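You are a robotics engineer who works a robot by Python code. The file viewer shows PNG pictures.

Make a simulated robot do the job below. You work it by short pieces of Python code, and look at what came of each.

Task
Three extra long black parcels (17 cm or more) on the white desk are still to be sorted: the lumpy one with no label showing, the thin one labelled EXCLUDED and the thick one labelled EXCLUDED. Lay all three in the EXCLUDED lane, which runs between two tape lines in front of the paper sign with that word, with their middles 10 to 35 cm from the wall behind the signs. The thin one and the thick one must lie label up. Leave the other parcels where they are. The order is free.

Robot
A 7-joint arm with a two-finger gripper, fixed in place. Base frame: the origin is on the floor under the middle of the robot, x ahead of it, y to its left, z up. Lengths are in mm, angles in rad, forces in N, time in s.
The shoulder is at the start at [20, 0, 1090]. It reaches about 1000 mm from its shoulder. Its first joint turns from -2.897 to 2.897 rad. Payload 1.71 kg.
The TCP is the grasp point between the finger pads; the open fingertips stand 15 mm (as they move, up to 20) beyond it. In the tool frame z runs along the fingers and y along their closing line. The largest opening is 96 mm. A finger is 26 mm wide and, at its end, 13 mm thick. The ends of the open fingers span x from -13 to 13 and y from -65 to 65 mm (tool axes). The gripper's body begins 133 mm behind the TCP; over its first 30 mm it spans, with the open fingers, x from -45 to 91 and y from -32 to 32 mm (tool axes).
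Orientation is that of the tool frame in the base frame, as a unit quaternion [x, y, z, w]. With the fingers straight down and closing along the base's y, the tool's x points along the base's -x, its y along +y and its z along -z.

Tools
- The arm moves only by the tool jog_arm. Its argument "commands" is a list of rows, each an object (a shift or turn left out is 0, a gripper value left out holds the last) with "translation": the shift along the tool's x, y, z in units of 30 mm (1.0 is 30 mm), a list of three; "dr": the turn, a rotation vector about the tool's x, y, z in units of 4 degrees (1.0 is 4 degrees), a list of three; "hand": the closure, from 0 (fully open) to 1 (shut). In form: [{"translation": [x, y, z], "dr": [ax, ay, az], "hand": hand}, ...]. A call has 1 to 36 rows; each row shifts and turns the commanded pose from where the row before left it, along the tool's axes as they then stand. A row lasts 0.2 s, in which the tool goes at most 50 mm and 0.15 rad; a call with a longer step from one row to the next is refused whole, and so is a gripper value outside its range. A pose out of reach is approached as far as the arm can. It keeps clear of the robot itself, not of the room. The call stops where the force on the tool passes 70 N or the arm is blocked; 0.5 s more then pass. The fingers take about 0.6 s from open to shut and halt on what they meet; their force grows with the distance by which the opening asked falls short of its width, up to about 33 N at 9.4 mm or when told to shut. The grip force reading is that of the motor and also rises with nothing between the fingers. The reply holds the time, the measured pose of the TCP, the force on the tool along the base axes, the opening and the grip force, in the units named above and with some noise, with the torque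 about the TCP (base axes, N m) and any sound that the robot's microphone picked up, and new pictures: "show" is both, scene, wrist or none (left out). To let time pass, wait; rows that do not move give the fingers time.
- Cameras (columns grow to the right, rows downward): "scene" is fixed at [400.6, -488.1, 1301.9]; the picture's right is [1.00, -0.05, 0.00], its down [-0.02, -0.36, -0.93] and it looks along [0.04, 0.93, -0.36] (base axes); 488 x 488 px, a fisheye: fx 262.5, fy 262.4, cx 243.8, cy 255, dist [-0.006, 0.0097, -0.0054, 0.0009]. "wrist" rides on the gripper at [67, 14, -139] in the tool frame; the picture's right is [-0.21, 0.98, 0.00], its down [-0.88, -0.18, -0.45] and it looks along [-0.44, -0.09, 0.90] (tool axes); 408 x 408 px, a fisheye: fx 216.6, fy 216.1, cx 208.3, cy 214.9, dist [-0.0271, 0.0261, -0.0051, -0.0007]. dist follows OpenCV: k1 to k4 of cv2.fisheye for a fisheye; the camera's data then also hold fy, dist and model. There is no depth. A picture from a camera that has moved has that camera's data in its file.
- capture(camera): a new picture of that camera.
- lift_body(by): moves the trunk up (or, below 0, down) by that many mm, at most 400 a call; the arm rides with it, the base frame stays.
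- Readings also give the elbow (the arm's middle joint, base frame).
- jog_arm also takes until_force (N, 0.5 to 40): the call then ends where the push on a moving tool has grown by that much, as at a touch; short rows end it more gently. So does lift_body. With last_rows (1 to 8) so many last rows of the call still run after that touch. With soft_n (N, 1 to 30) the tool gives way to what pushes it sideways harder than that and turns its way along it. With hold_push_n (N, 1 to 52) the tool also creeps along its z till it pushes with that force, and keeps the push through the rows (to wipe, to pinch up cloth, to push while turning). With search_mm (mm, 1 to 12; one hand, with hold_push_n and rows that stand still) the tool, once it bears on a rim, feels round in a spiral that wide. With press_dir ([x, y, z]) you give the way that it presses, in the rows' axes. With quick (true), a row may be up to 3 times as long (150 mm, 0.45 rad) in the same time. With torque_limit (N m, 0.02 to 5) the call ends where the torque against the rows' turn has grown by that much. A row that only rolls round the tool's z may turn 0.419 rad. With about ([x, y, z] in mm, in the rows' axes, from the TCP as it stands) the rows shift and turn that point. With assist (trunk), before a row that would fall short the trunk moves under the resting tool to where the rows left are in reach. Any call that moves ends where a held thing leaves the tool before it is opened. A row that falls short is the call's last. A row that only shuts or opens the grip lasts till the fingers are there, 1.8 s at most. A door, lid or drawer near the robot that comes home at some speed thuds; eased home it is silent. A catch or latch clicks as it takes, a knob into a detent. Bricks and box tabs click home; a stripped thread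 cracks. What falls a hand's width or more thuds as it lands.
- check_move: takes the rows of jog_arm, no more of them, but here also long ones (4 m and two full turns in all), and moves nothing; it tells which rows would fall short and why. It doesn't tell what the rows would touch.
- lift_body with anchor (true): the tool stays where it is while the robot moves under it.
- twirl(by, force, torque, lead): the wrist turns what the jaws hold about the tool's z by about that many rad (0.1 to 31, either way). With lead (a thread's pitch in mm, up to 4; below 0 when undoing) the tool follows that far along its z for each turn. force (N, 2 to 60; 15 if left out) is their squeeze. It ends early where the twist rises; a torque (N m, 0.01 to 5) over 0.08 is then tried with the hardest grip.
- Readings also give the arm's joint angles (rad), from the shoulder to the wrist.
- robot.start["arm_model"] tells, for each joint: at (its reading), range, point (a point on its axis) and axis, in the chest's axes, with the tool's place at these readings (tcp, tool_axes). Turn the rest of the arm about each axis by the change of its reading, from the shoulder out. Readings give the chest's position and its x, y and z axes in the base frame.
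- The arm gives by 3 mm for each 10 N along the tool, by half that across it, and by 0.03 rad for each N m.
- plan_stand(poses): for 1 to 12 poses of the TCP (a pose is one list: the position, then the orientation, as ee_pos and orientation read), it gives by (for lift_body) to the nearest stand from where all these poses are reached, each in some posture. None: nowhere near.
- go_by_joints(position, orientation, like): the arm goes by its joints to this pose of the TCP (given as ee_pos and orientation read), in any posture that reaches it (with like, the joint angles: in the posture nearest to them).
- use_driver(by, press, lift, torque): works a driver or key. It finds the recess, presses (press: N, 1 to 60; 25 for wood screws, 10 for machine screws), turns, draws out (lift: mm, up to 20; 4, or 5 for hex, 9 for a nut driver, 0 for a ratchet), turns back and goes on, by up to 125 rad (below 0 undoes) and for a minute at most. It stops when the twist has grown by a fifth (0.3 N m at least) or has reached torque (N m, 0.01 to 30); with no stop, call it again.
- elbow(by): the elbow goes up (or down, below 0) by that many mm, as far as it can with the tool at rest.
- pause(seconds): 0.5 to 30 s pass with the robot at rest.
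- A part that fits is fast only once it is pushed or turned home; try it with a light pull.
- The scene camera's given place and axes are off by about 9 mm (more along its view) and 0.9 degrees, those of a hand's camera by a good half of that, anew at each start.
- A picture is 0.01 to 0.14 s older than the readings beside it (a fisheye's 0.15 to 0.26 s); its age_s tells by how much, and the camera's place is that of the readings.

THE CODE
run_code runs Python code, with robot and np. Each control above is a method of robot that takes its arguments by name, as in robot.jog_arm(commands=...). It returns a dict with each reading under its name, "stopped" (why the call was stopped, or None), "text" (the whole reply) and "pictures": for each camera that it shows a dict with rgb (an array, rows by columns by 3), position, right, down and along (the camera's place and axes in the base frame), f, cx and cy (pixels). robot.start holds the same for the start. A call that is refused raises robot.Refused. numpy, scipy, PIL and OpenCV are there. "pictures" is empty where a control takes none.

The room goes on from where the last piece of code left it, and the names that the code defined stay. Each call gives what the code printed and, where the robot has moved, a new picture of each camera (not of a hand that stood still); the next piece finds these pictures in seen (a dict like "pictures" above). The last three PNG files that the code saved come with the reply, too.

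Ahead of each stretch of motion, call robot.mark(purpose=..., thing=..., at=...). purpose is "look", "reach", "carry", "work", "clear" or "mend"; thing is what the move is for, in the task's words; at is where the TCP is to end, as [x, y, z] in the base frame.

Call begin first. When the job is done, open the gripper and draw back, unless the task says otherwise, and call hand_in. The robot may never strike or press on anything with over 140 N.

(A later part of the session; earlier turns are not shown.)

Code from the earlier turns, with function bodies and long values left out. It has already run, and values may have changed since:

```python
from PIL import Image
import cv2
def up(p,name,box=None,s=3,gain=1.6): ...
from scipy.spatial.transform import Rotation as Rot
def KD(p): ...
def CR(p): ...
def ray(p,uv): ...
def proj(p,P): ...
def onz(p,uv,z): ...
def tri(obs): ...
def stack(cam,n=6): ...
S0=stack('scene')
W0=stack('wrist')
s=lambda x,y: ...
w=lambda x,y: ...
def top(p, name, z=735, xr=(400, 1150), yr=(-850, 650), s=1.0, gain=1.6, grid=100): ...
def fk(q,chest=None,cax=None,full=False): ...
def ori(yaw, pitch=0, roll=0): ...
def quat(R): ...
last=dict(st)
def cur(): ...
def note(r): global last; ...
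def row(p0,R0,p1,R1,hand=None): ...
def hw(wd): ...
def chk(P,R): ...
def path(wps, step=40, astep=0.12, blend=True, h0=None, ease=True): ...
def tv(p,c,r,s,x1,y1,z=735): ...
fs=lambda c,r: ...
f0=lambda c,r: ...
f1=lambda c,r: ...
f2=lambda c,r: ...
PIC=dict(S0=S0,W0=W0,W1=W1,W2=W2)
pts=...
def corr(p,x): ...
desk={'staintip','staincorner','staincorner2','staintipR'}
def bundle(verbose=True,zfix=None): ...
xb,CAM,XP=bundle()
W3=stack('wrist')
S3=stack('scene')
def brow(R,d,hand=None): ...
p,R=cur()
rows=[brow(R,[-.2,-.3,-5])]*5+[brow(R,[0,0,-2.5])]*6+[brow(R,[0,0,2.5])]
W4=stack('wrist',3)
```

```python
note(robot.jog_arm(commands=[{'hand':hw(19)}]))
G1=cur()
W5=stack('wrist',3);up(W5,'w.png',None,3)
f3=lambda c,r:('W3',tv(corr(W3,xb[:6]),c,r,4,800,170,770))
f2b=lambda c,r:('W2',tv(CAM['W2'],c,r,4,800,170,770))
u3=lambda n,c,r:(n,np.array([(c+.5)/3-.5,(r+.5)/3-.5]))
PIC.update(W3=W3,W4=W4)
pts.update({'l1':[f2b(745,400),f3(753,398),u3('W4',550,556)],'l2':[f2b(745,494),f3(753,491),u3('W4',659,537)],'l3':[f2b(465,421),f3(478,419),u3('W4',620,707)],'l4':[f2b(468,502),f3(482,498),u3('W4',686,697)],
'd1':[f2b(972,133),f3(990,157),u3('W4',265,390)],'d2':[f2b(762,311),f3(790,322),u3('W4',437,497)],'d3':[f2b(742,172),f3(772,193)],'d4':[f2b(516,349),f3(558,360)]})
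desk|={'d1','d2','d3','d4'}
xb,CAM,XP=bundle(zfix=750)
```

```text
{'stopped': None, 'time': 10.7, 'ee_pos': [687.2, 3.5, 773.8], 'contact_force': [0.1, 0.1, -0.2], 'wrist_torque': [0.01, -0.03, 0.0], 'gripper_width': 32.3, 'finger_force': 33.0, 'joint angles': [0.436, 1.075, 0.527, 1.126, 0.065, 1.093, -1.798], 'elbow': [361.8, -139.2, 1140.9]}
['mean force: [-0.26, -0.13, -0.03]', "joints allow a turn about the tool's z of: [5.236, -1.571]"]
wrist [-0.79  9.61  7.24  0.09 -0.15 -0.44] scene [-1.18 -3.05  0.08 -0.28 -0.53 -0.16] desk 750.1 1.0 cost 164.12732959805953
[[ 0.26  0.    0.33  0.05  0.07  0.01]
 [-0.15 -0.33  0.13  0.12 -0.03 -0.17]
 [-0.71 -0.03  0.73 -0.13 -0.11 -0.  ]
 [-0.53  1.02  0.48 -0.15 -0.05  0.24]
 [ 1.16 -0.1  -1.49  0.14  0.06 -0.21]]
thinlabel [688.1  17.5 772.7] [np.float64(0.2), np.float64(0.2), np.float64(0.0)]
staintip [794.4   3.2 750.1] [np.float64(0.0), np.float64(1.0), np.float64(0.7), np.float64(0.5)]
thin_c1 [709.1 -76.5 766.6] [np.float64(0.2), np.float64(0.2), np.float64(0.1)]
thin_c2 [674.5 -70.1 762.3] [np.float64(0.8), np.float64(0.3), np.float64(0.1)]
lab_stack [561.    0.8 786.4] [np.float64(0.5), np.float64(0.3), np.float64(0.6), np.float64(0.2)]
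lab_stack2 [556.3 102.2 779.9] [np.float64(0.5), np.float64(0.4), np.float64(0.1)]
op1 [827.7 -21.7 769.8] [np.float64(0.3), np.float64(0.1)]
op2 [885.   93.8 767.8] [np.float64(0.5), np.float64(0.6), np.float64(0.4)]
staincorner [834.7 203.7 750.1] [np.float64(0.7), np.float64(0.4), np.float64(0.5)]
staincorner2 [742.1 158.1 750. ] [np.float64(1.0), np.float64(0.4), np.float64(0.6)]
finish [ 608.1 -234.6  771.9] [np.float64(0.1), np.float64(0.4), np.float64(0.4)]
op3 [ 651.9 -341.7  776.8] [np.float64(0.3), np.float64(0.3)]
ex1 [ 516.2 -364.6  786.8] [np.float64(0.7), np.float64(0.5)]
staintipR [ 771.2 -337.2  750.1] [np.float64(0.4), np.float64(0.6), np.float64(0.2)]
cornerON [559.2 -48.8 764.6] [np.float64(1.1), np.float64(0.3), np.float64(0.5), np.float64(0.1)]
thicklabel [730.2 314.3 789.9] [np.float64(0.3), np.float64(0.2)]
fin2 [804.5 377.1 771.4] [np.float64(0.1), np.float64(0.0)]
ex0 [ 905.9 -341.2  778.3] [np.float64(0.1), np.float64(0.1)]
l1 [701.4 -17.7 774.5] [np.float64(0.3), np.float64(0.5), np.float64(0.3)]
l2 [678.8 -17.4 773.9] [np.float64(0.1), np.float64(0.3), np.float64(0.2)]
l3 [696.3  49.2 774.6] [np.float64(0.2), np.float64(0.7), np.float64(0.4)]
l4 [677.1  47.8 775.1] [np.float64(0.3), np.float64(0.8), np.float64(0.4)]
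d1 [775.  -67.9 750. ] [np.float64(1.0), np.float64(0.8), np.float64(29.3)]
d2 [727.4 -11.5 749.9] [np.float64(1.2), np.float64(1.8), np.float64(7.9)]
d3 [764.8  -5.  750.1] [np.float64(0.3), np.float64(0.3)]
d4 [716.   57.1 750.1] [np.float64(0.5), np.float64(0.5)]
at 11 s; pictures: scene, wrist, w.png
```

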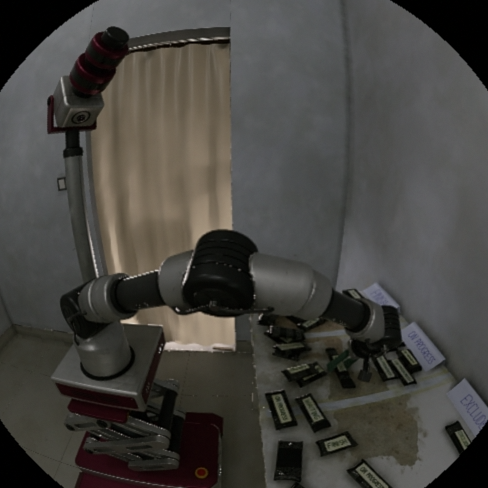

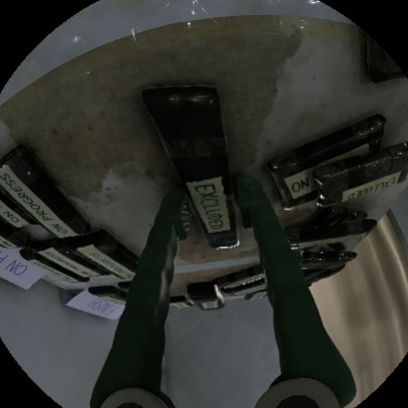

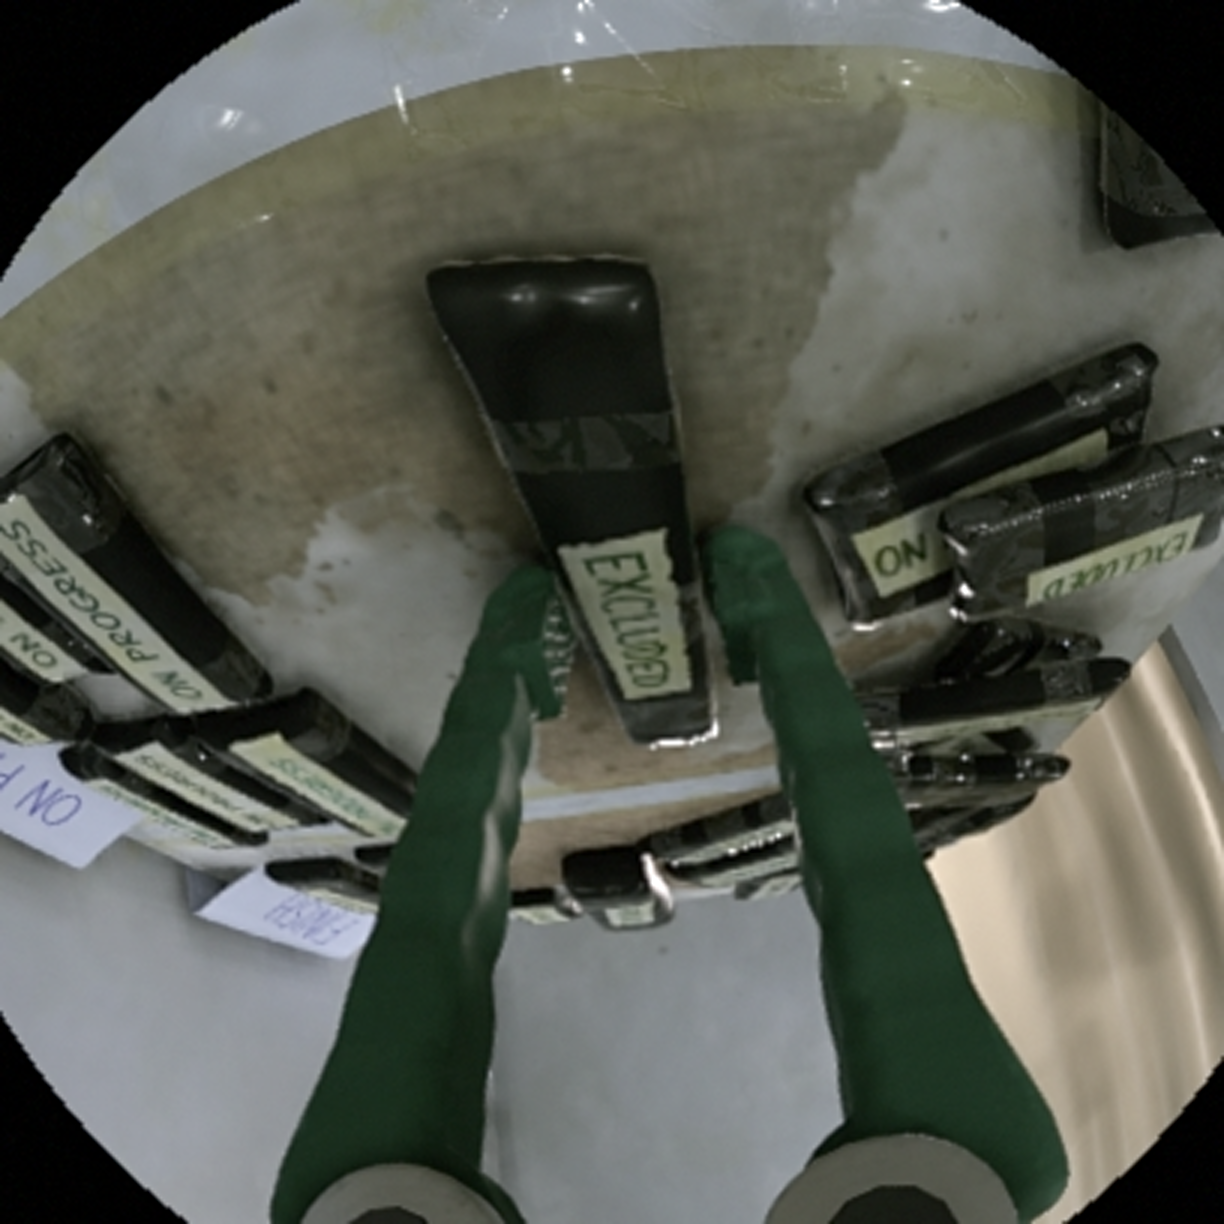

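```python
pts['d1']=pts['d1'][:2];pts['d2']=pts['d2'][:2]
xb,CAM,XP=bundle(False,zfix=750)
robot.mark(purpose='carry',thing='thin parcel labelled EXCLUDED',at=[780,-350,773])
rows=path([((690,-5,840),ori(90,30)),((775,-325,840),ori(-6,30)),((780,-350,810),ori(-10,30))],step=35,astep=.13)
print(len(rows),robot.check_move(commands=rows)['text'])
note(robot.jog_arm(commands=rows))
W6=stack('wrist');up(W6,'w.png',None,3)
top(corr(W6,xb[:6]),'tw.png',z=750,xr=(580,1100),yr=(-520,-80),s=2.4,grid=50)
```

```text
wrist [-0.59  7.33  8.53 -0.02 -0.13 -0.35] scene [-1.38 -1.95  0.98 -0.25 -0.48 -0.08] desk 750.3 1.0 cost 28.184089199077153
[[ 0.29  0.04  0.35  0.05  0.05  0.04]
 [-0.16 -0.27  0.1   0.1  -0.03 -0.15]
 [-0.75  0.56  0.32 -0.16 -0.13  0.03]
 [-0.35  1.26 -0.23 -0.13 -0.05 -0.01]
 [ 0.97 -1.1  -0.1   0.13  0.12 -0.02]]
17 every row is in reach
{'stopped': 'stopped in row 5: the held thing left the tool; the commanded pose is now the measured one', 'time': 12.1, 'ee_pos': [706.5, -62.8, 841.3], 'contact_force': [-1.0, 0.3, 1.1], 'wrist_torque': [-0.02, -0.01, 0.01], 'gripper_width': 19.2, 'finger_force': 0.1, 'joint angles': [0.527, 0.955, 0.49, 1.148, 0.157, 1.054, -1.578], 'elbow': [329.5, -158.0, 1184.9]}
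["joints allow a turn about the tool's z of: [4.887, -1.92]", 'heard: thud', 'stopped in row 5: the held thing left the tool; the commanded pose is now the measured one']
at 12 s; pictures: scene, wrist, w.png, tw.png
```

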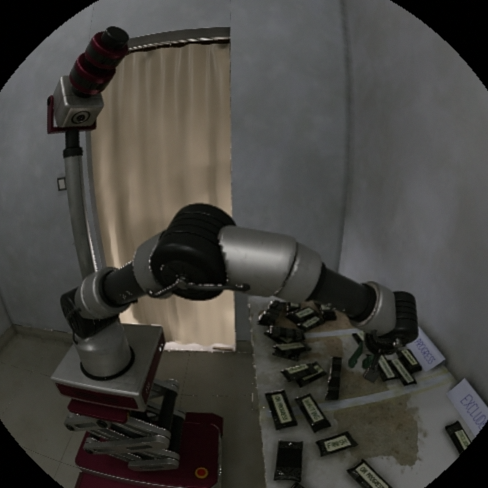

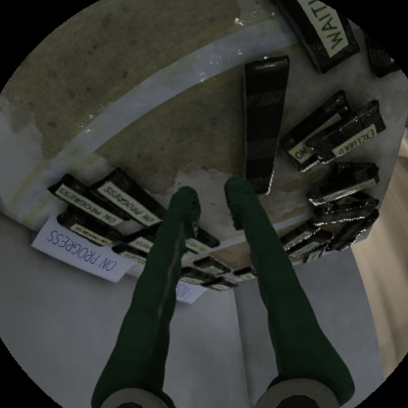

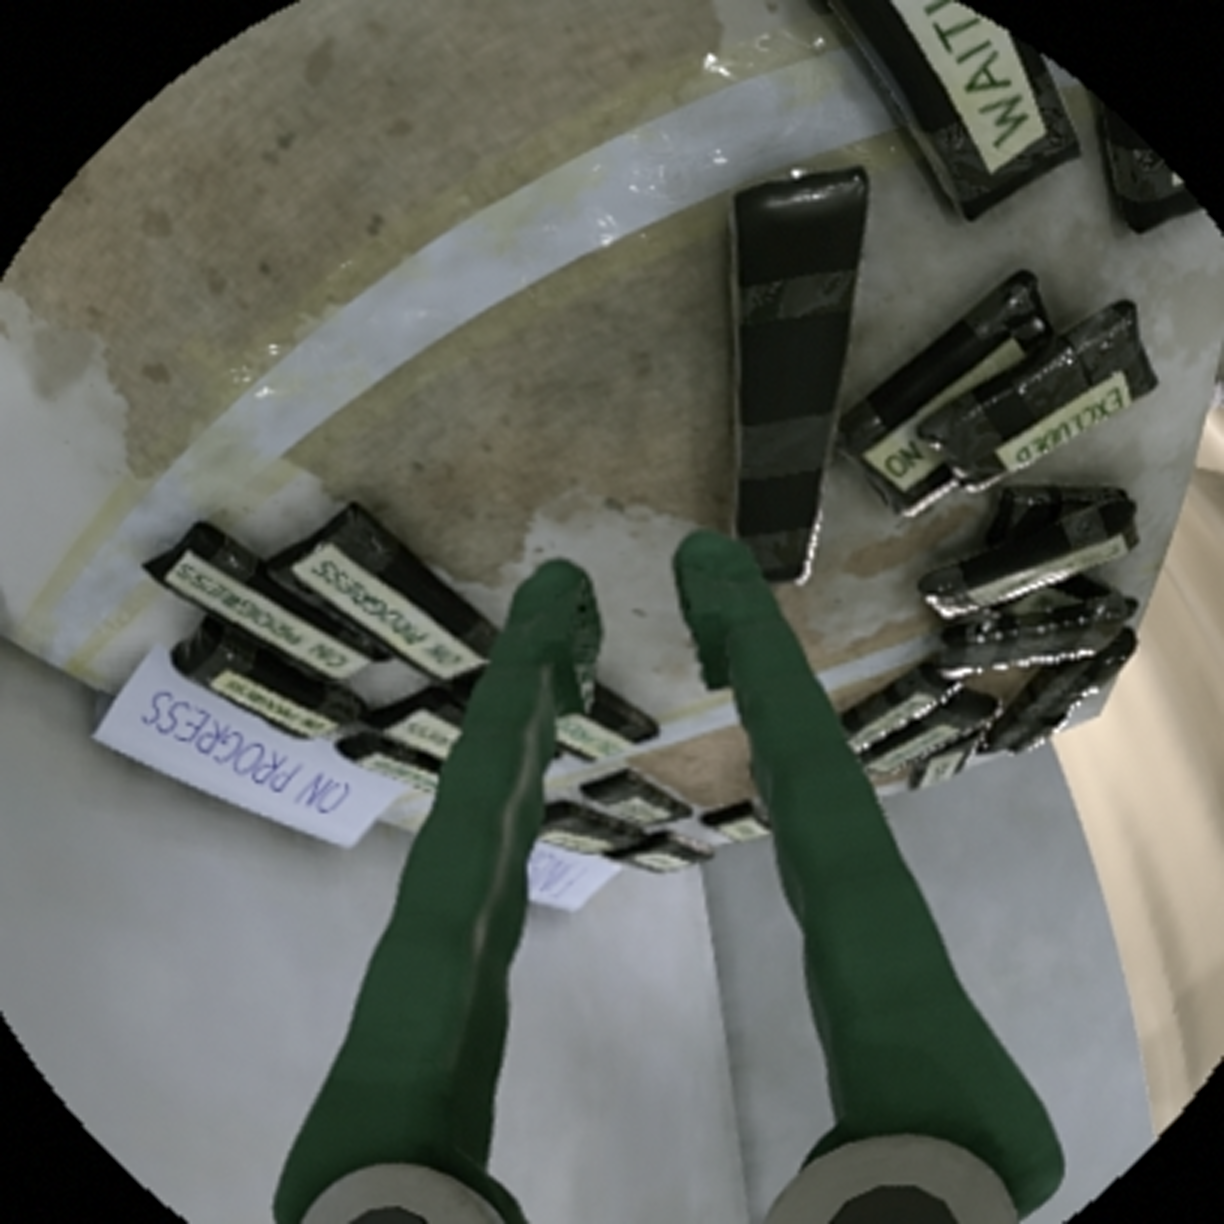

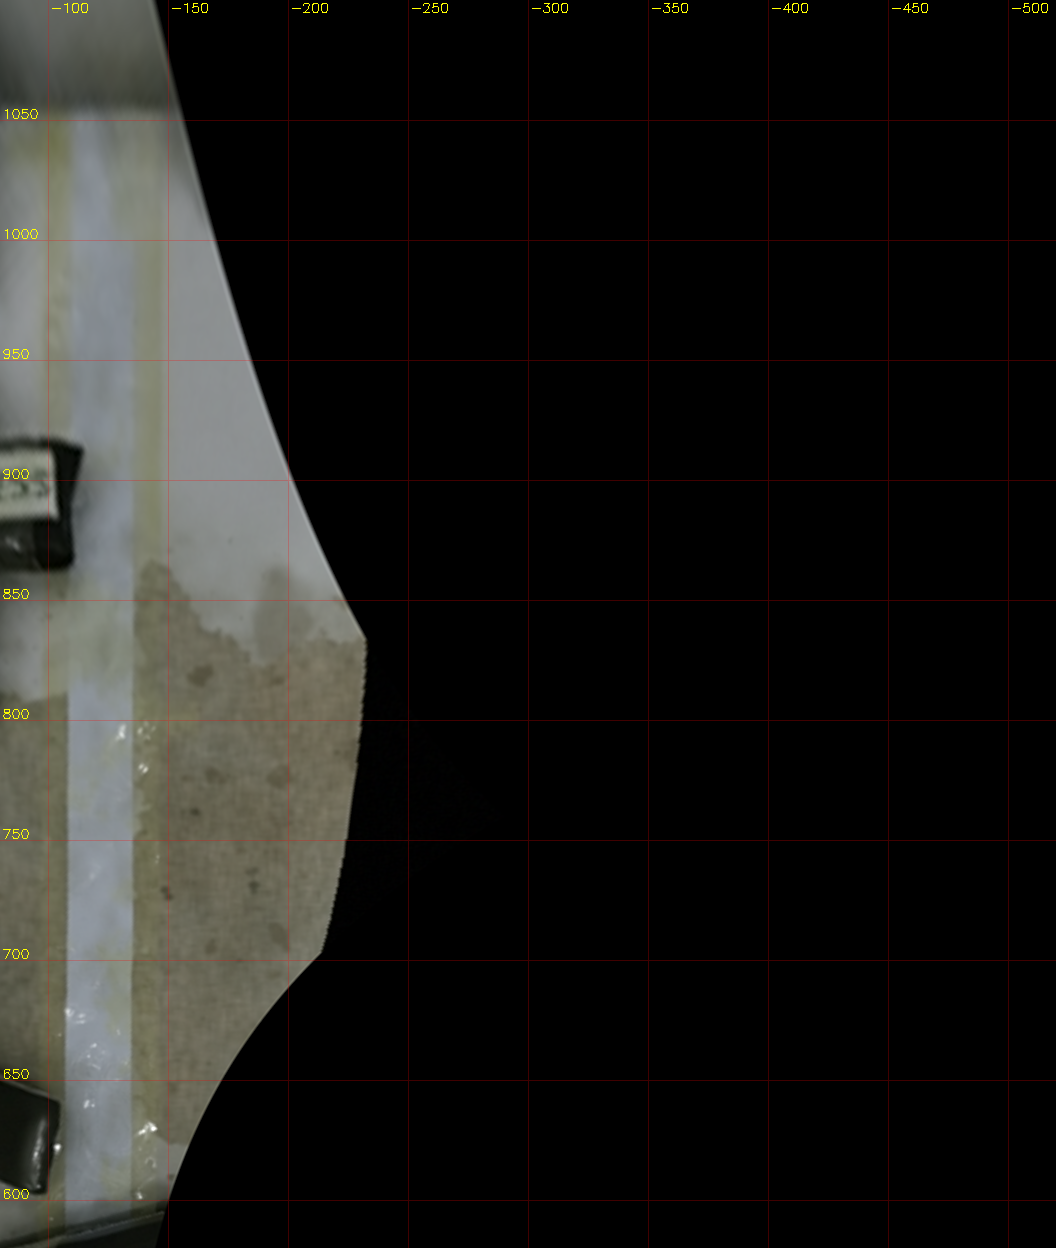

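```python
S6=stack('scene')
def crop(p,box,s,gain=2.2):
    a=p['rgb'][box[1]:box[3],box[0]:box[2]]
    a=np.clip(255*(a/255.)**0.8*gain*0.85,0,255).astype(np.uint8)
    return cv2.resize(a,None,fx=s,fy=s,interpolation=cv2.INTER_CUBIC)
Image.fromarray(np.hstack([crop(S0,(110,308,230,488),5),crop(S6,(280,285,430,465),5)])).save('a.png')
Image.fromarray(np.vstack([crop(W0,(115,160,320,250),6,2.8),crop(W5,(115,160,320,250),6,2.8),crop(W6,(115,160,320,250),6,2.8)])).save('b.png')
top(corr(W6,xb[:6]),'tw.png',z=762,xr=(500,800),yr=(-160,170),s=4,grid=50)
```

```text
at 12 s; pictures: a.png, b.png, tw.png
```

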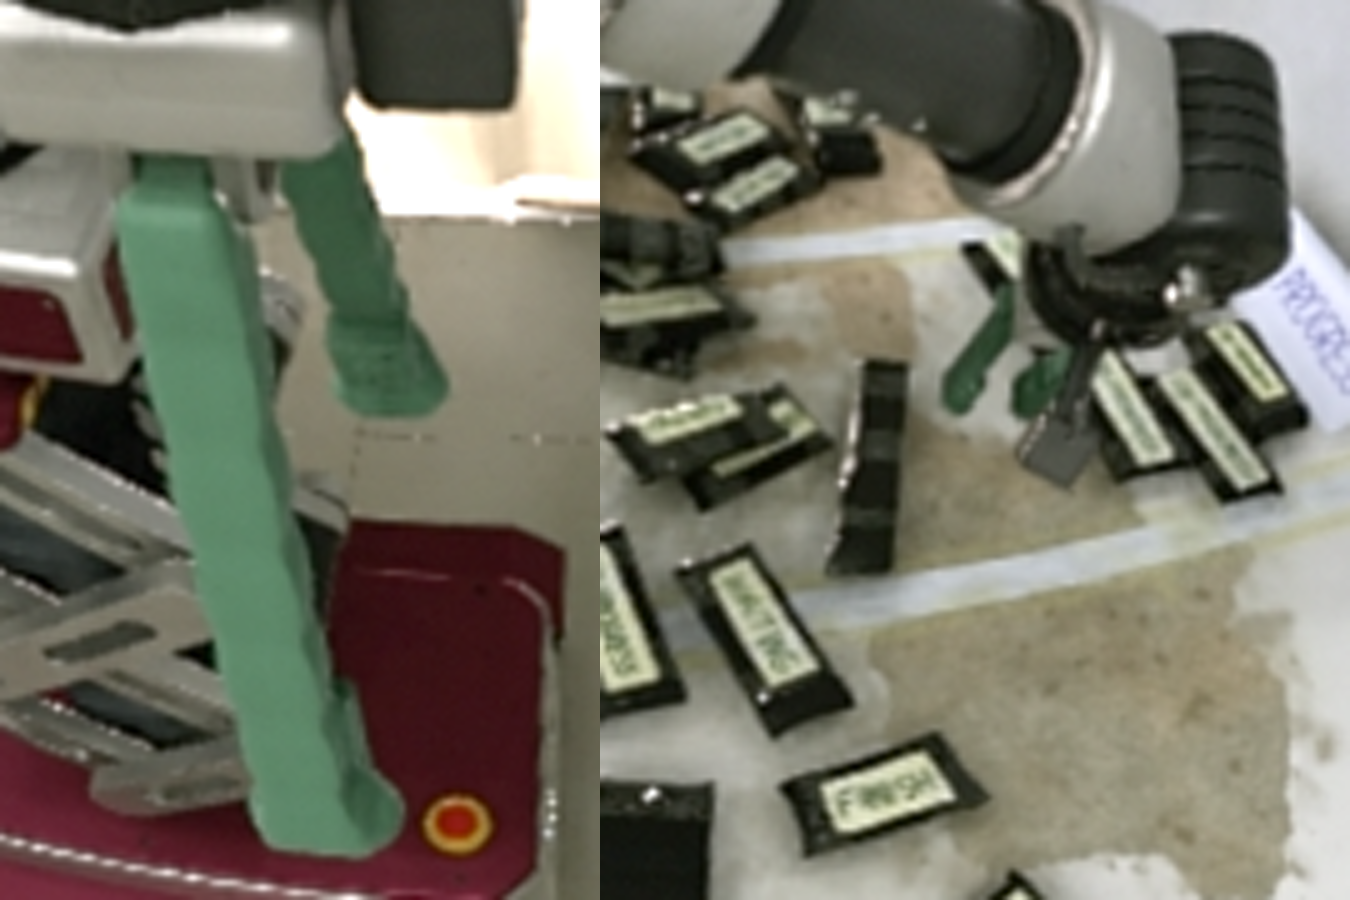

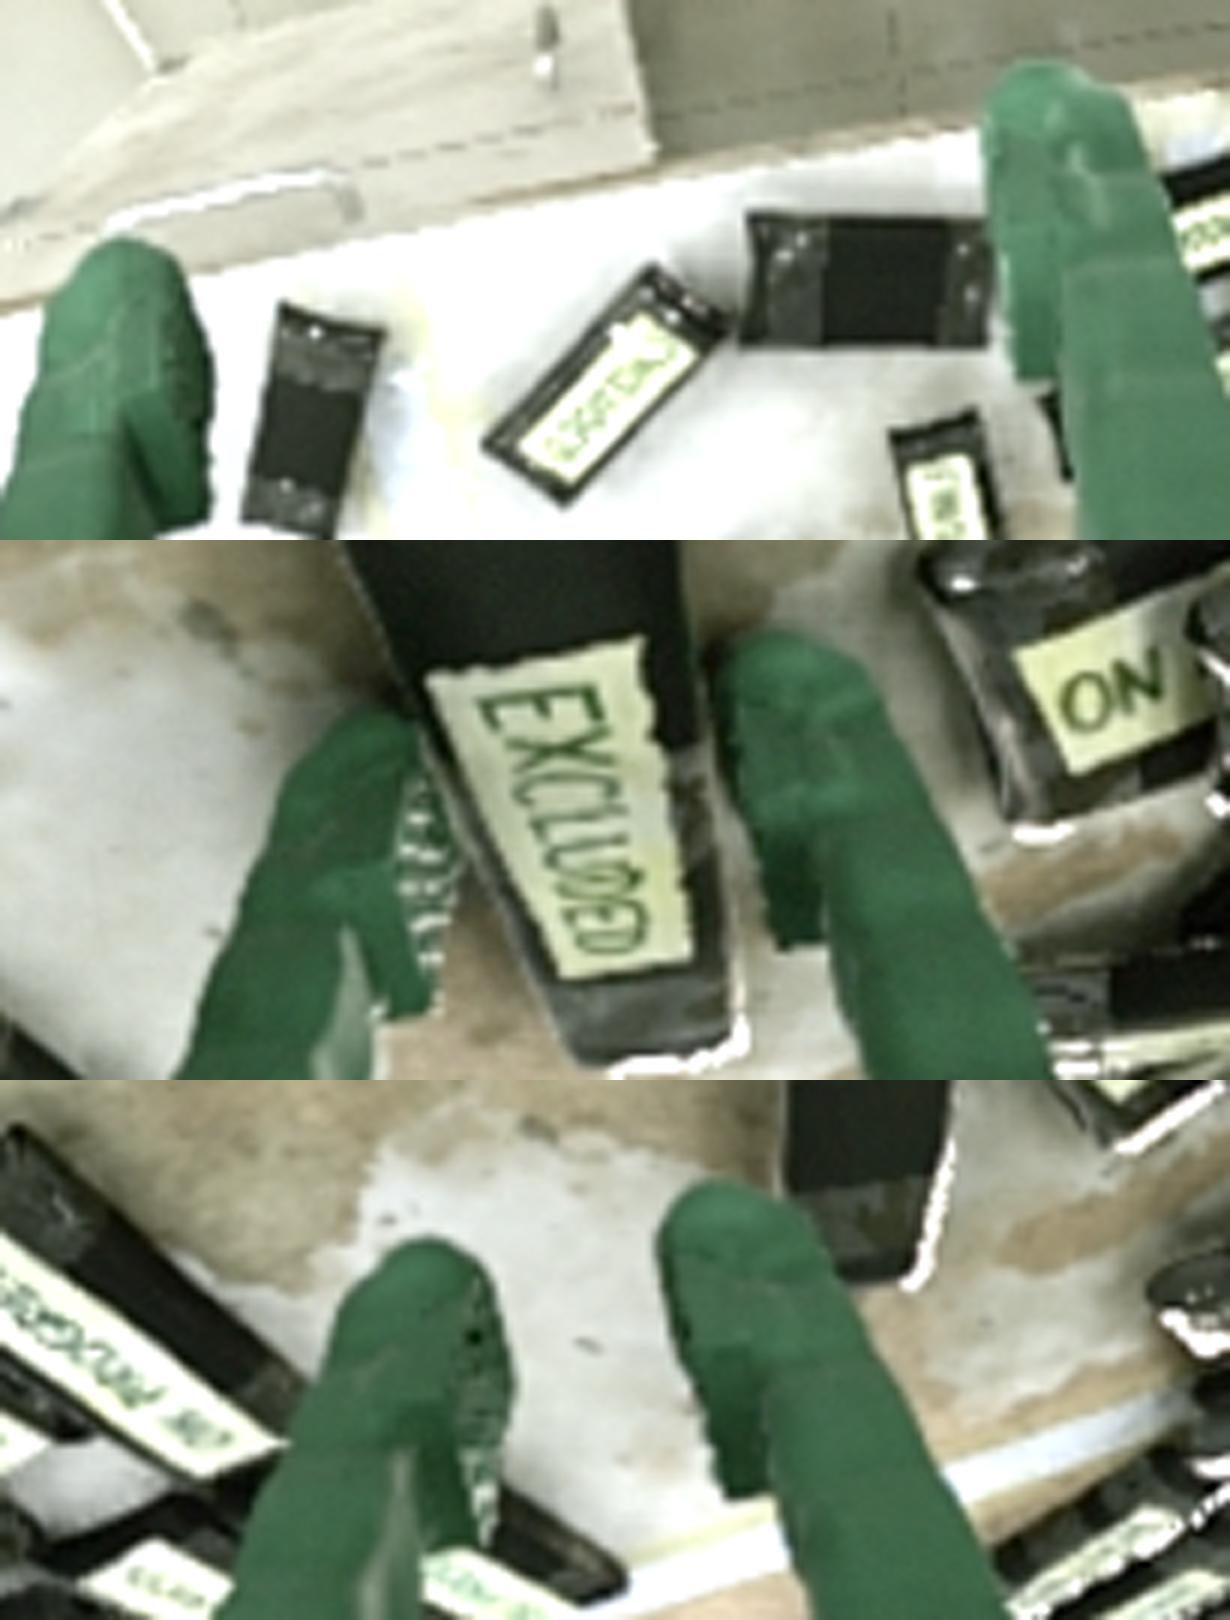

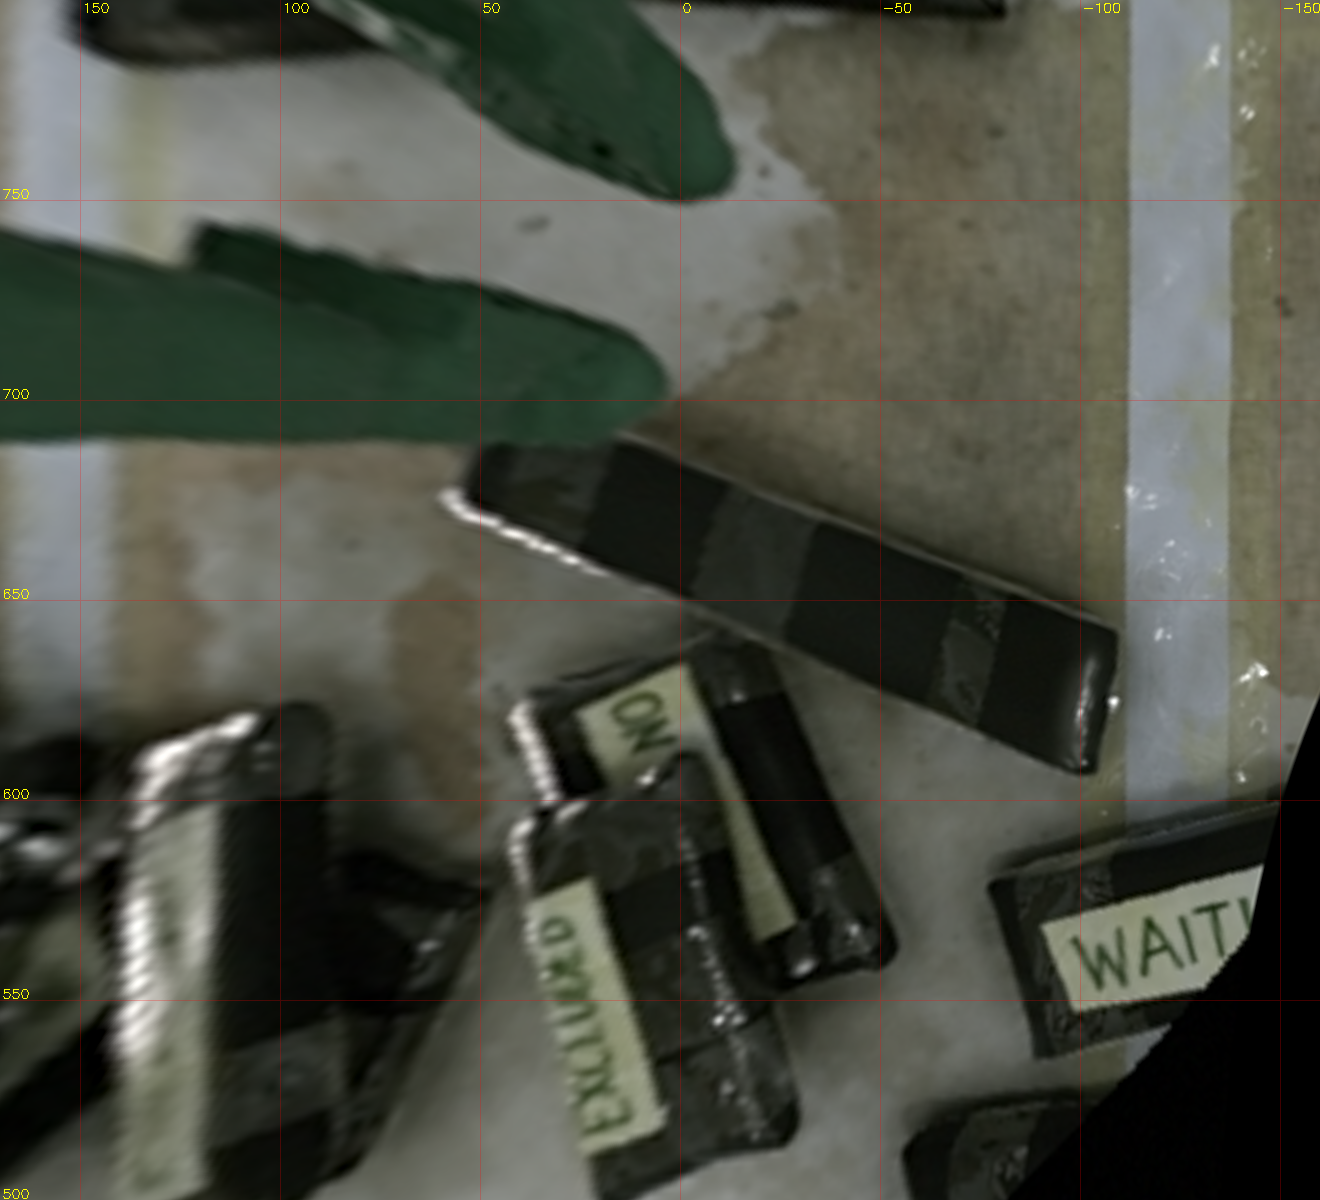

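```python
def rect(p,z,xr,yr,s):
    xs=xr[1]-np.arange(int((xr[1]-xr[0])*s))/s; ys=yr[1]-np.arange(int((yr[1]-yr[0])*s))/s
    X,Y=np.meshgrid(xs,ys,indexing='ij')
    uv=proj(p,np.stack([X,Y,np.full_like(X,z)],-1)).astype(np.float32)
    return cv2.remap(p['rgb'].astype(np.float32),uv[...,0],uv[...,1],cv2.INTER_CUBIC)
def match(pa,pb,P,h=14,m=12,s=2):
    A=rect(pa,P[2],(P[0]-h,P[0]+h),(P[1]-h,P[1]+h),s);B=rect(pb,P[2],(P[0]-h-m,P[0]+h+m),(P[1]-h-m,P[1]+h+m),s)
    A=cv2.GaussianBlur(A,(0,0),1.2);B=cv2.GaussianBlur(B,(0,0),1.2)
    r=cv2.matchTemplate(B,A,cv2.TM_CCOEFF_NORMED);i,j=np.unravel_index(r.argmax(),r.shape)
    if not(0<i<r.shape[0]-1 and 0<j<r.shape[1]-1):return None,0
    di=.5*(r[i-1,j]-r[i+1,j])/(r[i-1,j]-2*r[i,j]+r[i+1,j]);dj=.5*(r[i,j-1]-r[i,j+1])/(r[i,j-1]-2*r[i,j]+r[i,j+1])
    Q=np.array([P[0]+m-(i+di)/s,P[1]+m-(j+dj)/s,P[2]])
    return Q,r.max()
PIC.update(W6=W6,W5=W5)
CC={n:corr(PIC[n],xb[:6]) for n in PIC if n[0]=='W'}
for n in CC: print(n,CC[n]['position'].round(1),CC[n]['along'].round(3))
for k in('d1','d2','d3','d4','l1','l2','l3','l4'): pts.pop(k,None)
cand={'e1':(790,0,750),'e2':(760,-15,750),'e3':(730,-12,750),'e4':(775,-66,750),'e5':(643,-55,750),'e6':(630,-92,750),'e7':(722,70,750),'e8':(740,140,750),'la':(689,-8,765),'lb':(686,45,765),'on':(618,8,768),'ex':(535,12,785),'ex2':(570,22,785)}
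for k,P in cand.items():
    P=np.array(P,float);o=[('W3',proj(CC['W3'],P))];s_=''
    for n in('W2','W4','W5','W6'):
        if k[0]=='l' and n in('W5','W6'):continue
        Q,sc=match(CC['W3'],CC[n],P,h=12)
        if sc>.8:o.append((n,proj(CC[n],Q)));s_+=f' {n} {(Q-P)[:2].round(1)} {sc:.2f} z={tri([(CC["W3"],o[0][1]),(CC[n],o[-1][1])])[0][2]:.1f};'
    print(k,s_)
    if len(o)>1:
        pts[k]=o
        if P[2]==750:desk.add(k)
xb,CAM,XP=bundle()
```

```text
W0 [ 285.5 -326.8 1199.4] [ 0.433 -0.098 -0.896]
W1 [ 285.2 -326.4 1090. ] [ 0.433 -0.096 -0.896]
W2 [698.8 -96.1 942. ] [ 0.093  0.714 -0.694]
W3 [ 680.6 -111.1  888.8] [ 0.06   0.829 -0.556]
W4 [ 681.7 -113.1  861.2] [ 0.061  0.829 -0.556]
W6 [ 659.9 -171.8  928.5] [ 0.336  0.76  -0.556]
W5 [ 681.7 -112.7  863.1] [ 0.061  0.828 -0.557]
e1  W2 [0.5 0.3] 0.97 z=748.6; W4 [7.2 3.5] 0.88 z=771.7; W5 [6.3 3.4] 0.90 z=771.6;
e2  W2 [0.  0.2] 0.99 z=749.7; W4 [5.4 2.9] 0.91 z=770.4; W5 [4.8 3.2] 0.93 z=771.3; W6 [ 2.4 -2.6] 0.99 z=730.3;
e3  W2 [-0.8  0.4] 0.97 z=750.6; W4 [4.2 3.3] 0.95 z=769.4; W5 [3.9 3.5] 0.98 z=771.3; W6 [ 2.  -2.1] 0.91 z=740.0;
e4  W2 [ 0.1 -0.4] 0.99 z=750.5; W4 [5.9 1.4] 0.99 z=774.5; W5 [5.3 2. ] 0.99 z=775.6; W6 [ 2.1 -2.6] 0.97 z=737.8;
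e5  W2 [-1.3  0.1] 1.00 z=750.9; W4 [1.4 1.9] 0.99 z=758.0; W5 [1.6 2.4] 0.99 z=761.7;
e6  W2 [-1.5  0.3] 0.98 z=747.5; W4 [1.1 0.4] 0.97 z=743.5; W5 [1.4 1.3] 0.97 z=746.9;
e7 
e8  W5 [4.5 3.4] 0.91 z=760.7;
la  W2 [-1.  -0.4] 0.99 z=767.4; W4 [3.  4.6] 0.98 z=781.3;
lb  W2 [-0.8 -0.4] 0.97 z=766.5; W4 [3.  7.2] 0.97 z=781.5;
on  W2 [-1.3  1.4] 0.97 z=764.8; W4 [0.6 4.1] 0.97 z=777.5; W5 [1.1 4.2] 0.97 z=778.4; W6 [ 1.7 -1.2] 0.92 z=771.9;
ex  W4 [ 5.4 -0.5] 0.85 z=780.1; W5 [ 5.8 -0. ] 0.87 z=780.5; W6 [-11.7  -2.9] 0.98 z=757.8;
ex2  W4 [-6.9 -1.6] 0.94 z=793.9; W5 [-2.4 -0.9] 0.95 z=787.3; W6 [-8.2 -2.1] 0.98 z=762.4;
wrist [ 1.47  7.82  7.08 -0.13 -0.26 -0.27] scene [-1.45 -1.89  1.91 -0.25 -0.44 -0.13] desk 754.2 3.3 cost 69.94867952775445
[[ 0.19 -0.07  0.49  0.08  0.    0.01]
 [-0.33 -0.31  0.18  0.1  -0.09 -0.16]
 [-1.58  0.2  -0.41 -0.09 -0.09 -0.1 ]
 [-1.08  1.82 -1.19 -0.06 -0.08  0.03]
 [ 0.87 -0.83  1.    0.1  -0.    0.08]
 [ 1.    1.    0.58 -0.2   0.1   0.04]
 [ 0.81 -0.99 -0.28  0.01  0.07 -0.  ]]
thinlabel [686.8  14.9 775. ] [np.float64(0.2), np.float64(0.1), np.float64(0.0)]
staintip [ 7.911e+02 -3.000e-01  7.542e+02] [np.float64(0.2), np.float64(1.1), np.float64(0.7), np.float64(0.6)]
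thin_c1 [707.4 -78.  768.9] [np.float64(0.2), np.float64(0.2), np.float64(0.0)]
thin_c2 [673.3 -71.5 764.4] [np.float64(0.8), np.float64(0.3), np.float64(0.1)]
lab_stack [560.8  -0.8 787.8] [np.float64(0.5), np.float64(0.3), np.float64(0.6), np.float64(0.3)]
lab_stack2 [556.3  99.8 781.6] [np.float64(0.4), np.float64(0.3), np.float64(0.1)]
op1 [824.8 -24.1 772. ] [np.float64(0.2), np.float64(0.1)]
op2 [879.8  87.9 772.4] [np.float64(0.4), np.float64(0.5), np.float64(0.3)]
staincorner [831.5 197.3 754.2] [np.float64(0.7), np.float64(0.4), np.float64(0.5)]
staincorner2 [740.2 152.5 754.1] [np.float64(1.2), np.float64(0.4), np.float64(0.8)]
finish [ 607.1 -234.9  773.6] [np.float64(0.1), np.float64(0.4), np.float64(0.3)]
op3 [ 650.3 -341.5  778.9] [np.float64(0.3), np.float64(0.2)]
ex1 [ 515.4 -363.8  787.8] [np.float64(0.7), np.float64(0.5)]
staintipR [ 767.4 -337.7  754.2] [np.float64(0.4), np.float64(0.6), np.float64(0.2)]
cornerON [559.  -50.  766.2] [np.float64(1.0), np.float64(0.4), np.float64(0.5), np.float64(0.2)]
thicklabel [729.4 310.4 791.8] [np.float64(0.3), np.float64(0.2)]
fin2 [803.3 372.4 773.8] [np.float64(0.1), np.float64(0.1)]
ex0 [ 901.8 -342.1  782. ] [np.float64(0.0), np.float64(0.0)]
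e1 [790.1  -1.2 754.2] [np.float64(0.5), np.float64(0.1), np.float64(0.3), np.float64(0.2)]
e2 [759.7 -16.1 754.1] [np.float64(0.1), np.float64(0.1), np.float64(0.1), np.float64(0.2), np.float64(0.3)]
e3 [729.5 -12.9 754.2] [np.float64(0.2), np.float64(0.3), np.float64(0.1), np.float64(0.2), np.float64(0.1)]
e4 [774.4 -67.  754.2] [np.float64(0.2), np.float64(0.3), np.float64(0.2), np.float64(0.3), np.float64(0.3)]
e5 [642.8 -55.4 754.2] [np.float64(0.2), np.float64(0.2), np.float64(0.2), np.float64(0.0)]
e6 [629.7 -92.3 754.1] [np.float64(0.1), np.float64(0.6), np.float64(0.1), np.float64(0.2)]
e8 [740.5 137.8 754.1] [np.float64(0.6), np.float64(0.7)]
la [688.6 -11.1 771.8] [np.float64(0.0), np.float64(0.0), np.float64(0.0)]
lb [686.   40.6 771.9] [np.float64(0.1), np.float64(0.1), np.float64(0.0)]
on [617.8   8.4 771.2] [np.float64(0.2), np.float64(0.1), np.float64(0.2), np.float64(0.1), np.float64(0.4)]
ex [499.   44.7 764. ] [np.float64(1.8), np.float64(1.3), np.float64(1.0), np.float64(1.6)]
ex2 [552.8  34.8 777.9] [np.float64(5.0), np.float64(3.7), np.float64(0.4), np.float64(0.7)]
at 12 s; pictures: none, as the robot has not moved
```

```python
for k in('ex','ex2'):pts.pop(k)
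def ony(p,uv,y):
    d=ray(p,uv);o=np.array(p['position']);return o+d*(y-o[1])/d[1]
for nm,uv in dict(boxlow=(214,329),boxtop=(214,266),ringR=(197,200),ringL=(76,200),bigR=(213,120),bigL=(63,110),silverL=(105,325),silverR=(179,335)).items():
    print(nm,[(np.array([-1,1,-1])*(ony(CAM['S0'],uv,y)-[342.3,-339.3,1065.3])).round(0) for y in(-339,-360)])
# finger outline in tool frame
def totool(p,pose,uv,axis,val):
    c=corr(p,xb[:6]);o=pose[1].T@(c['position']-pose[0]);d=pose[1].T@ray(c,uv);return (o+d*(val-o[axis])/d[axis]).round(1)
P6=cur();z6=lambda c,r:(115+(c+.5)/6-.5,160+(r-1080+.5)/6-.5)
for uv in[(435,1410),(445,1330),(470,1255),(495,1290),(515,1380),(505,1470),(490,1540)]: print(uv,totool(W6,P6,z6(*uv),1,-9.6))
c6=corr(W6,xb[:6])
for nm,uv in dict(a=(733,197),b=(866,168),c=(808,582),on=(840,440)).items(): print(nm,onz(c6,u3('',*uv)[1],759).round(1))
top(corr(S6,xb[6:12]),'ts.png',z=760,xr=(500,800),yr=(-160,170),s=4,grid=50)
FL=np.diag([-1.,-1,1])
def rz(a): return Rot.from_euler('z',a,degrees=True).as_matrix()
def chkseq(seq):
    p,R=cur();rows=[]
    for P,R1 in seq: rows.append(row(p,R,P,R1));p,R=np.array(P,float),R1
    return robot.check_move(commands=rows)['text']
for sg in(1,-1):
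  seq=[((670,-70,845),ori(70,45)@rz(sg*90)),((638,-65,830),ori(67,63)@FL),((640,-60,765),ori(67,63)@FL),((640,-60,830),ori(67,63)@FL)]
  print(sg,chkseq(seq))
  for s2 in(1,-1):
    print('  ',s2,chkseq(seq+[((740,-120,865),ori(35,70)@rz(180+s2*90)),((835,-178,865),ori(0,76)),((835,-178,835),ori(0,76)),((810,-178,768),ori(0,54))]))
```

```text
boxlow [array([ -42.,    0., -126.]), array([ -44.,  -21., -142.])]
boxtop [array([ -44.,    0., -174.]), array([ -46.,  -21., -183.])]
ringR [array([ -36.,    0., -214.]), array([ -39.,  -21., -218.])]
ringL [array([  43.,    0., -219.]), array([  29.,  -21., -222.])]
bigR [array([ -46.,    0., -259.]), array([ -47.,  -21., -256.])]
bigL [array([  50.,    0., -279.]), array([  34.,  -21., -273.])]
silverL [array([  42.,    0., -125.]), array([  28.,  -21., -142.])]
silverR [array([ -16.,    0., -120.]), array([ -22.,  -21., -137.])]
(435, 1410) [  7.1  -9.6 -26.5]
(445, 1330) [  8.7  -9.6 -10.8]
(470, 1255) [ 6.4 -9.6 19.2]
(495, 1290) [-4.4 -9.6 34.3]
(515, 1380) [-17.7  -9.6  32.3]
(505, 1470) [-16.9  -9.6   4.1]
(490, 1540) [-13.7  -9.6 -17.2]
a [ 640.4 -106.5  759. ]
b [ 602.6 -100.5  759. ]
c [671.9  66.8 759. ]
on [638.5  -7.2 759. ]
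1 every row is in reach
   1 every row is in reach
   -1 every row is in reach
-1 would fall short: row 2, 3, 4 (row 2: joint 2, 7 at its end (1 is at the shoulder); short by 18.0 mm and 0.908 rad; another posture of the arm reaches the last pose; with assist the robot looks for a place from which the rows are in reach)
   1 would fall short: row 2, 3, 4, 5 (row 2: joint 2, 7 at its end (1 is at the shoulder); short by 18.0 mm and 0.908 rad; another posture of the arm reaches the last pose; with assist the robot looks for a place from which the rows are in reach)
   -1 would fall short: row 2, 3, 4, 5, 6 (row 2: joint 2, 7 at its end (1 is at the shoulder); short by 18.0 mm and 0.908 rad; another posture of the arm reaches the last pose; with assist the robot looks for a place from which the rows are in reach)
at 12 s; pictures: scene, wrist, ts.png
```

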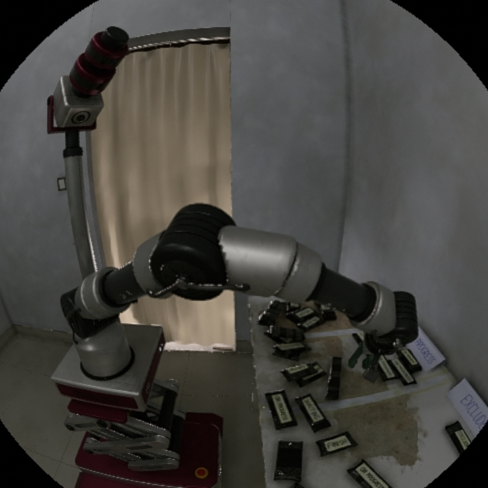

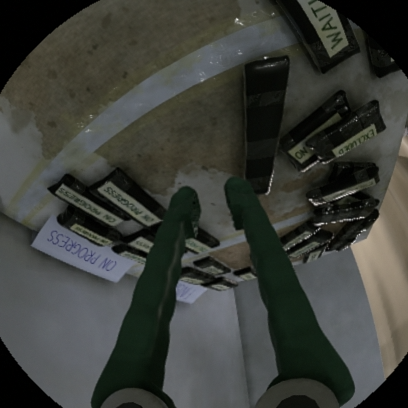

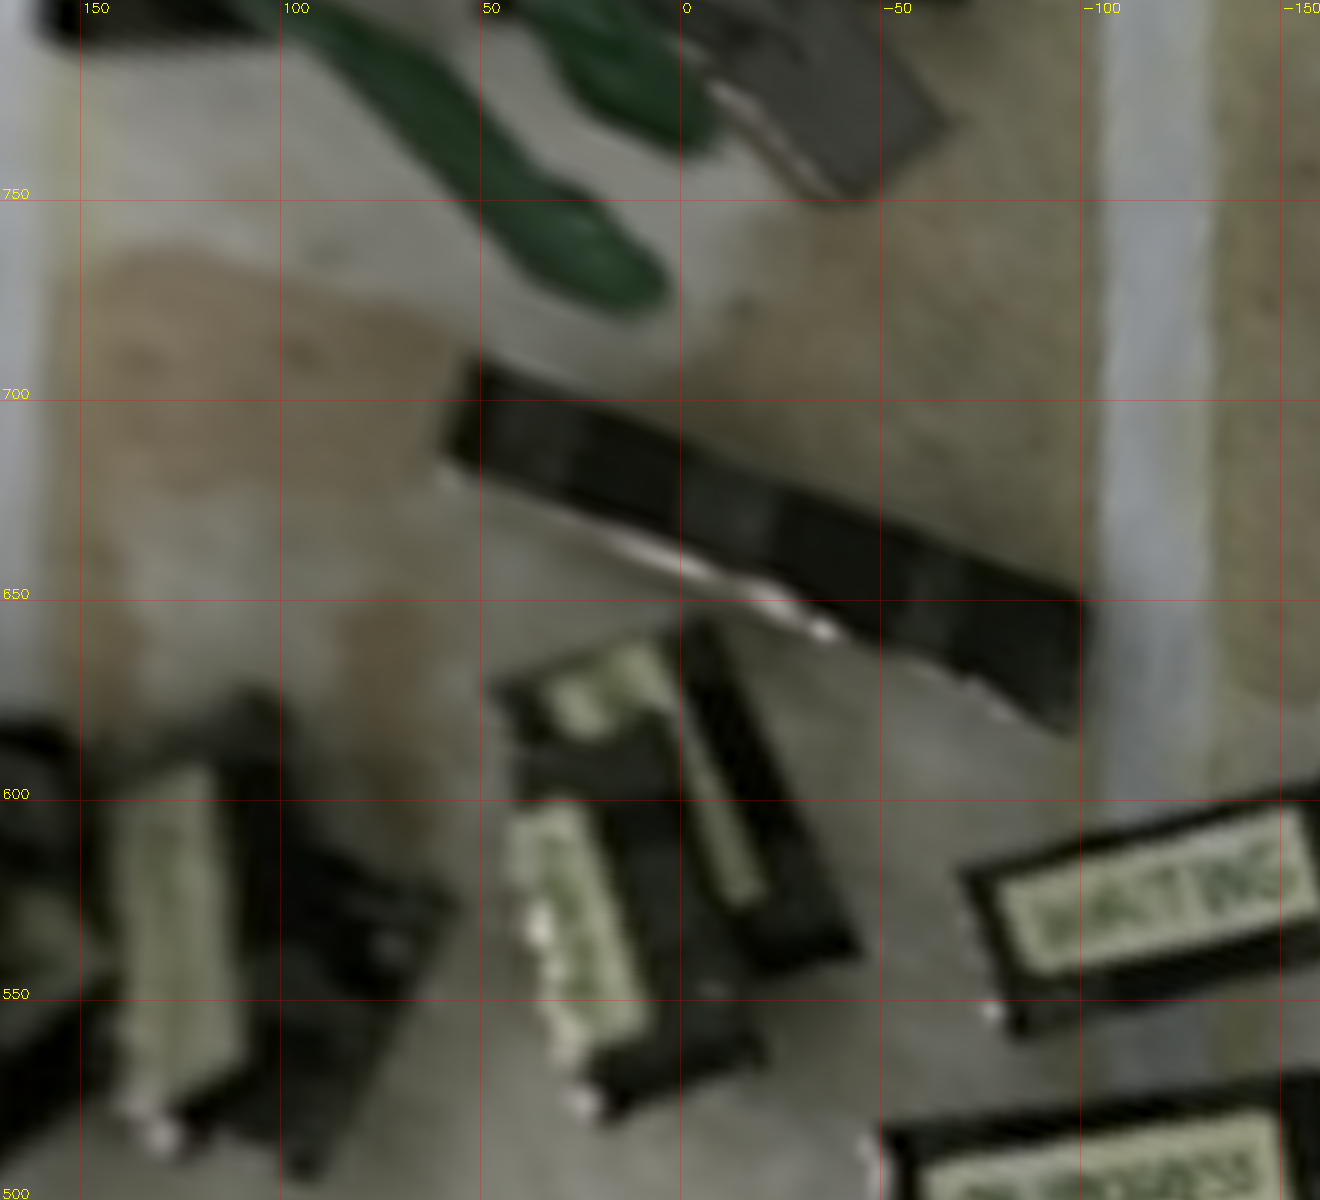

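```python
robot.mark(purpose='mend',thing='thin parcel labelled EXCLUDED',at=[644,-60,766])
rows=path([((672,-64,840),ori(70,45)@rz(90),40),((643,-62,800),ori(67.5,63)@FL,52)],step=30,astep=.145)
print(len(rows),robot.check_move(commands=rows)['text'])
note(robot.jog_arm(commands=rows));P7=cur()
print(np.degrees(Rot.from_matrix(P7[1]@(ori(67.5,63)@FL).T).as_rotvec()))
W7=stack('wrist');S7=stack('scene');up(W7,'w.png',None,3)
top(corr(W7,xb[:6]),'tw.png',z=762,xr=(500,800),yr=(-220,110),s=4,grid=50)
up(S7,'s.png',(250,310,400,460),7,gain=2.2)
```

```text
24 every row is in reach
{'stopped': None, 'time': 17.5, 'ee_pos': [640.9, -62.9, 799.5], 'contact_force': [-0.4, 0.6, -0.2], 'wrist_torque': [-0.02, -0.03, -0.02], 'gripper_width': 50.9, 'finger_force': 0.1, 'joint angles': [0.611, 0.986, 0.197, 1.524, 1.08, 1.141, 0.719], 'elbow': [314.6, -198.7, 1173.0]}
["joints allow a turn about the tool's z of: [2.269, -5.061]"]
[-0.00990051  0.28441955  0.18791903]
at 18 s; pictures: scene, wrist, w.png, tw.png, s.png
```

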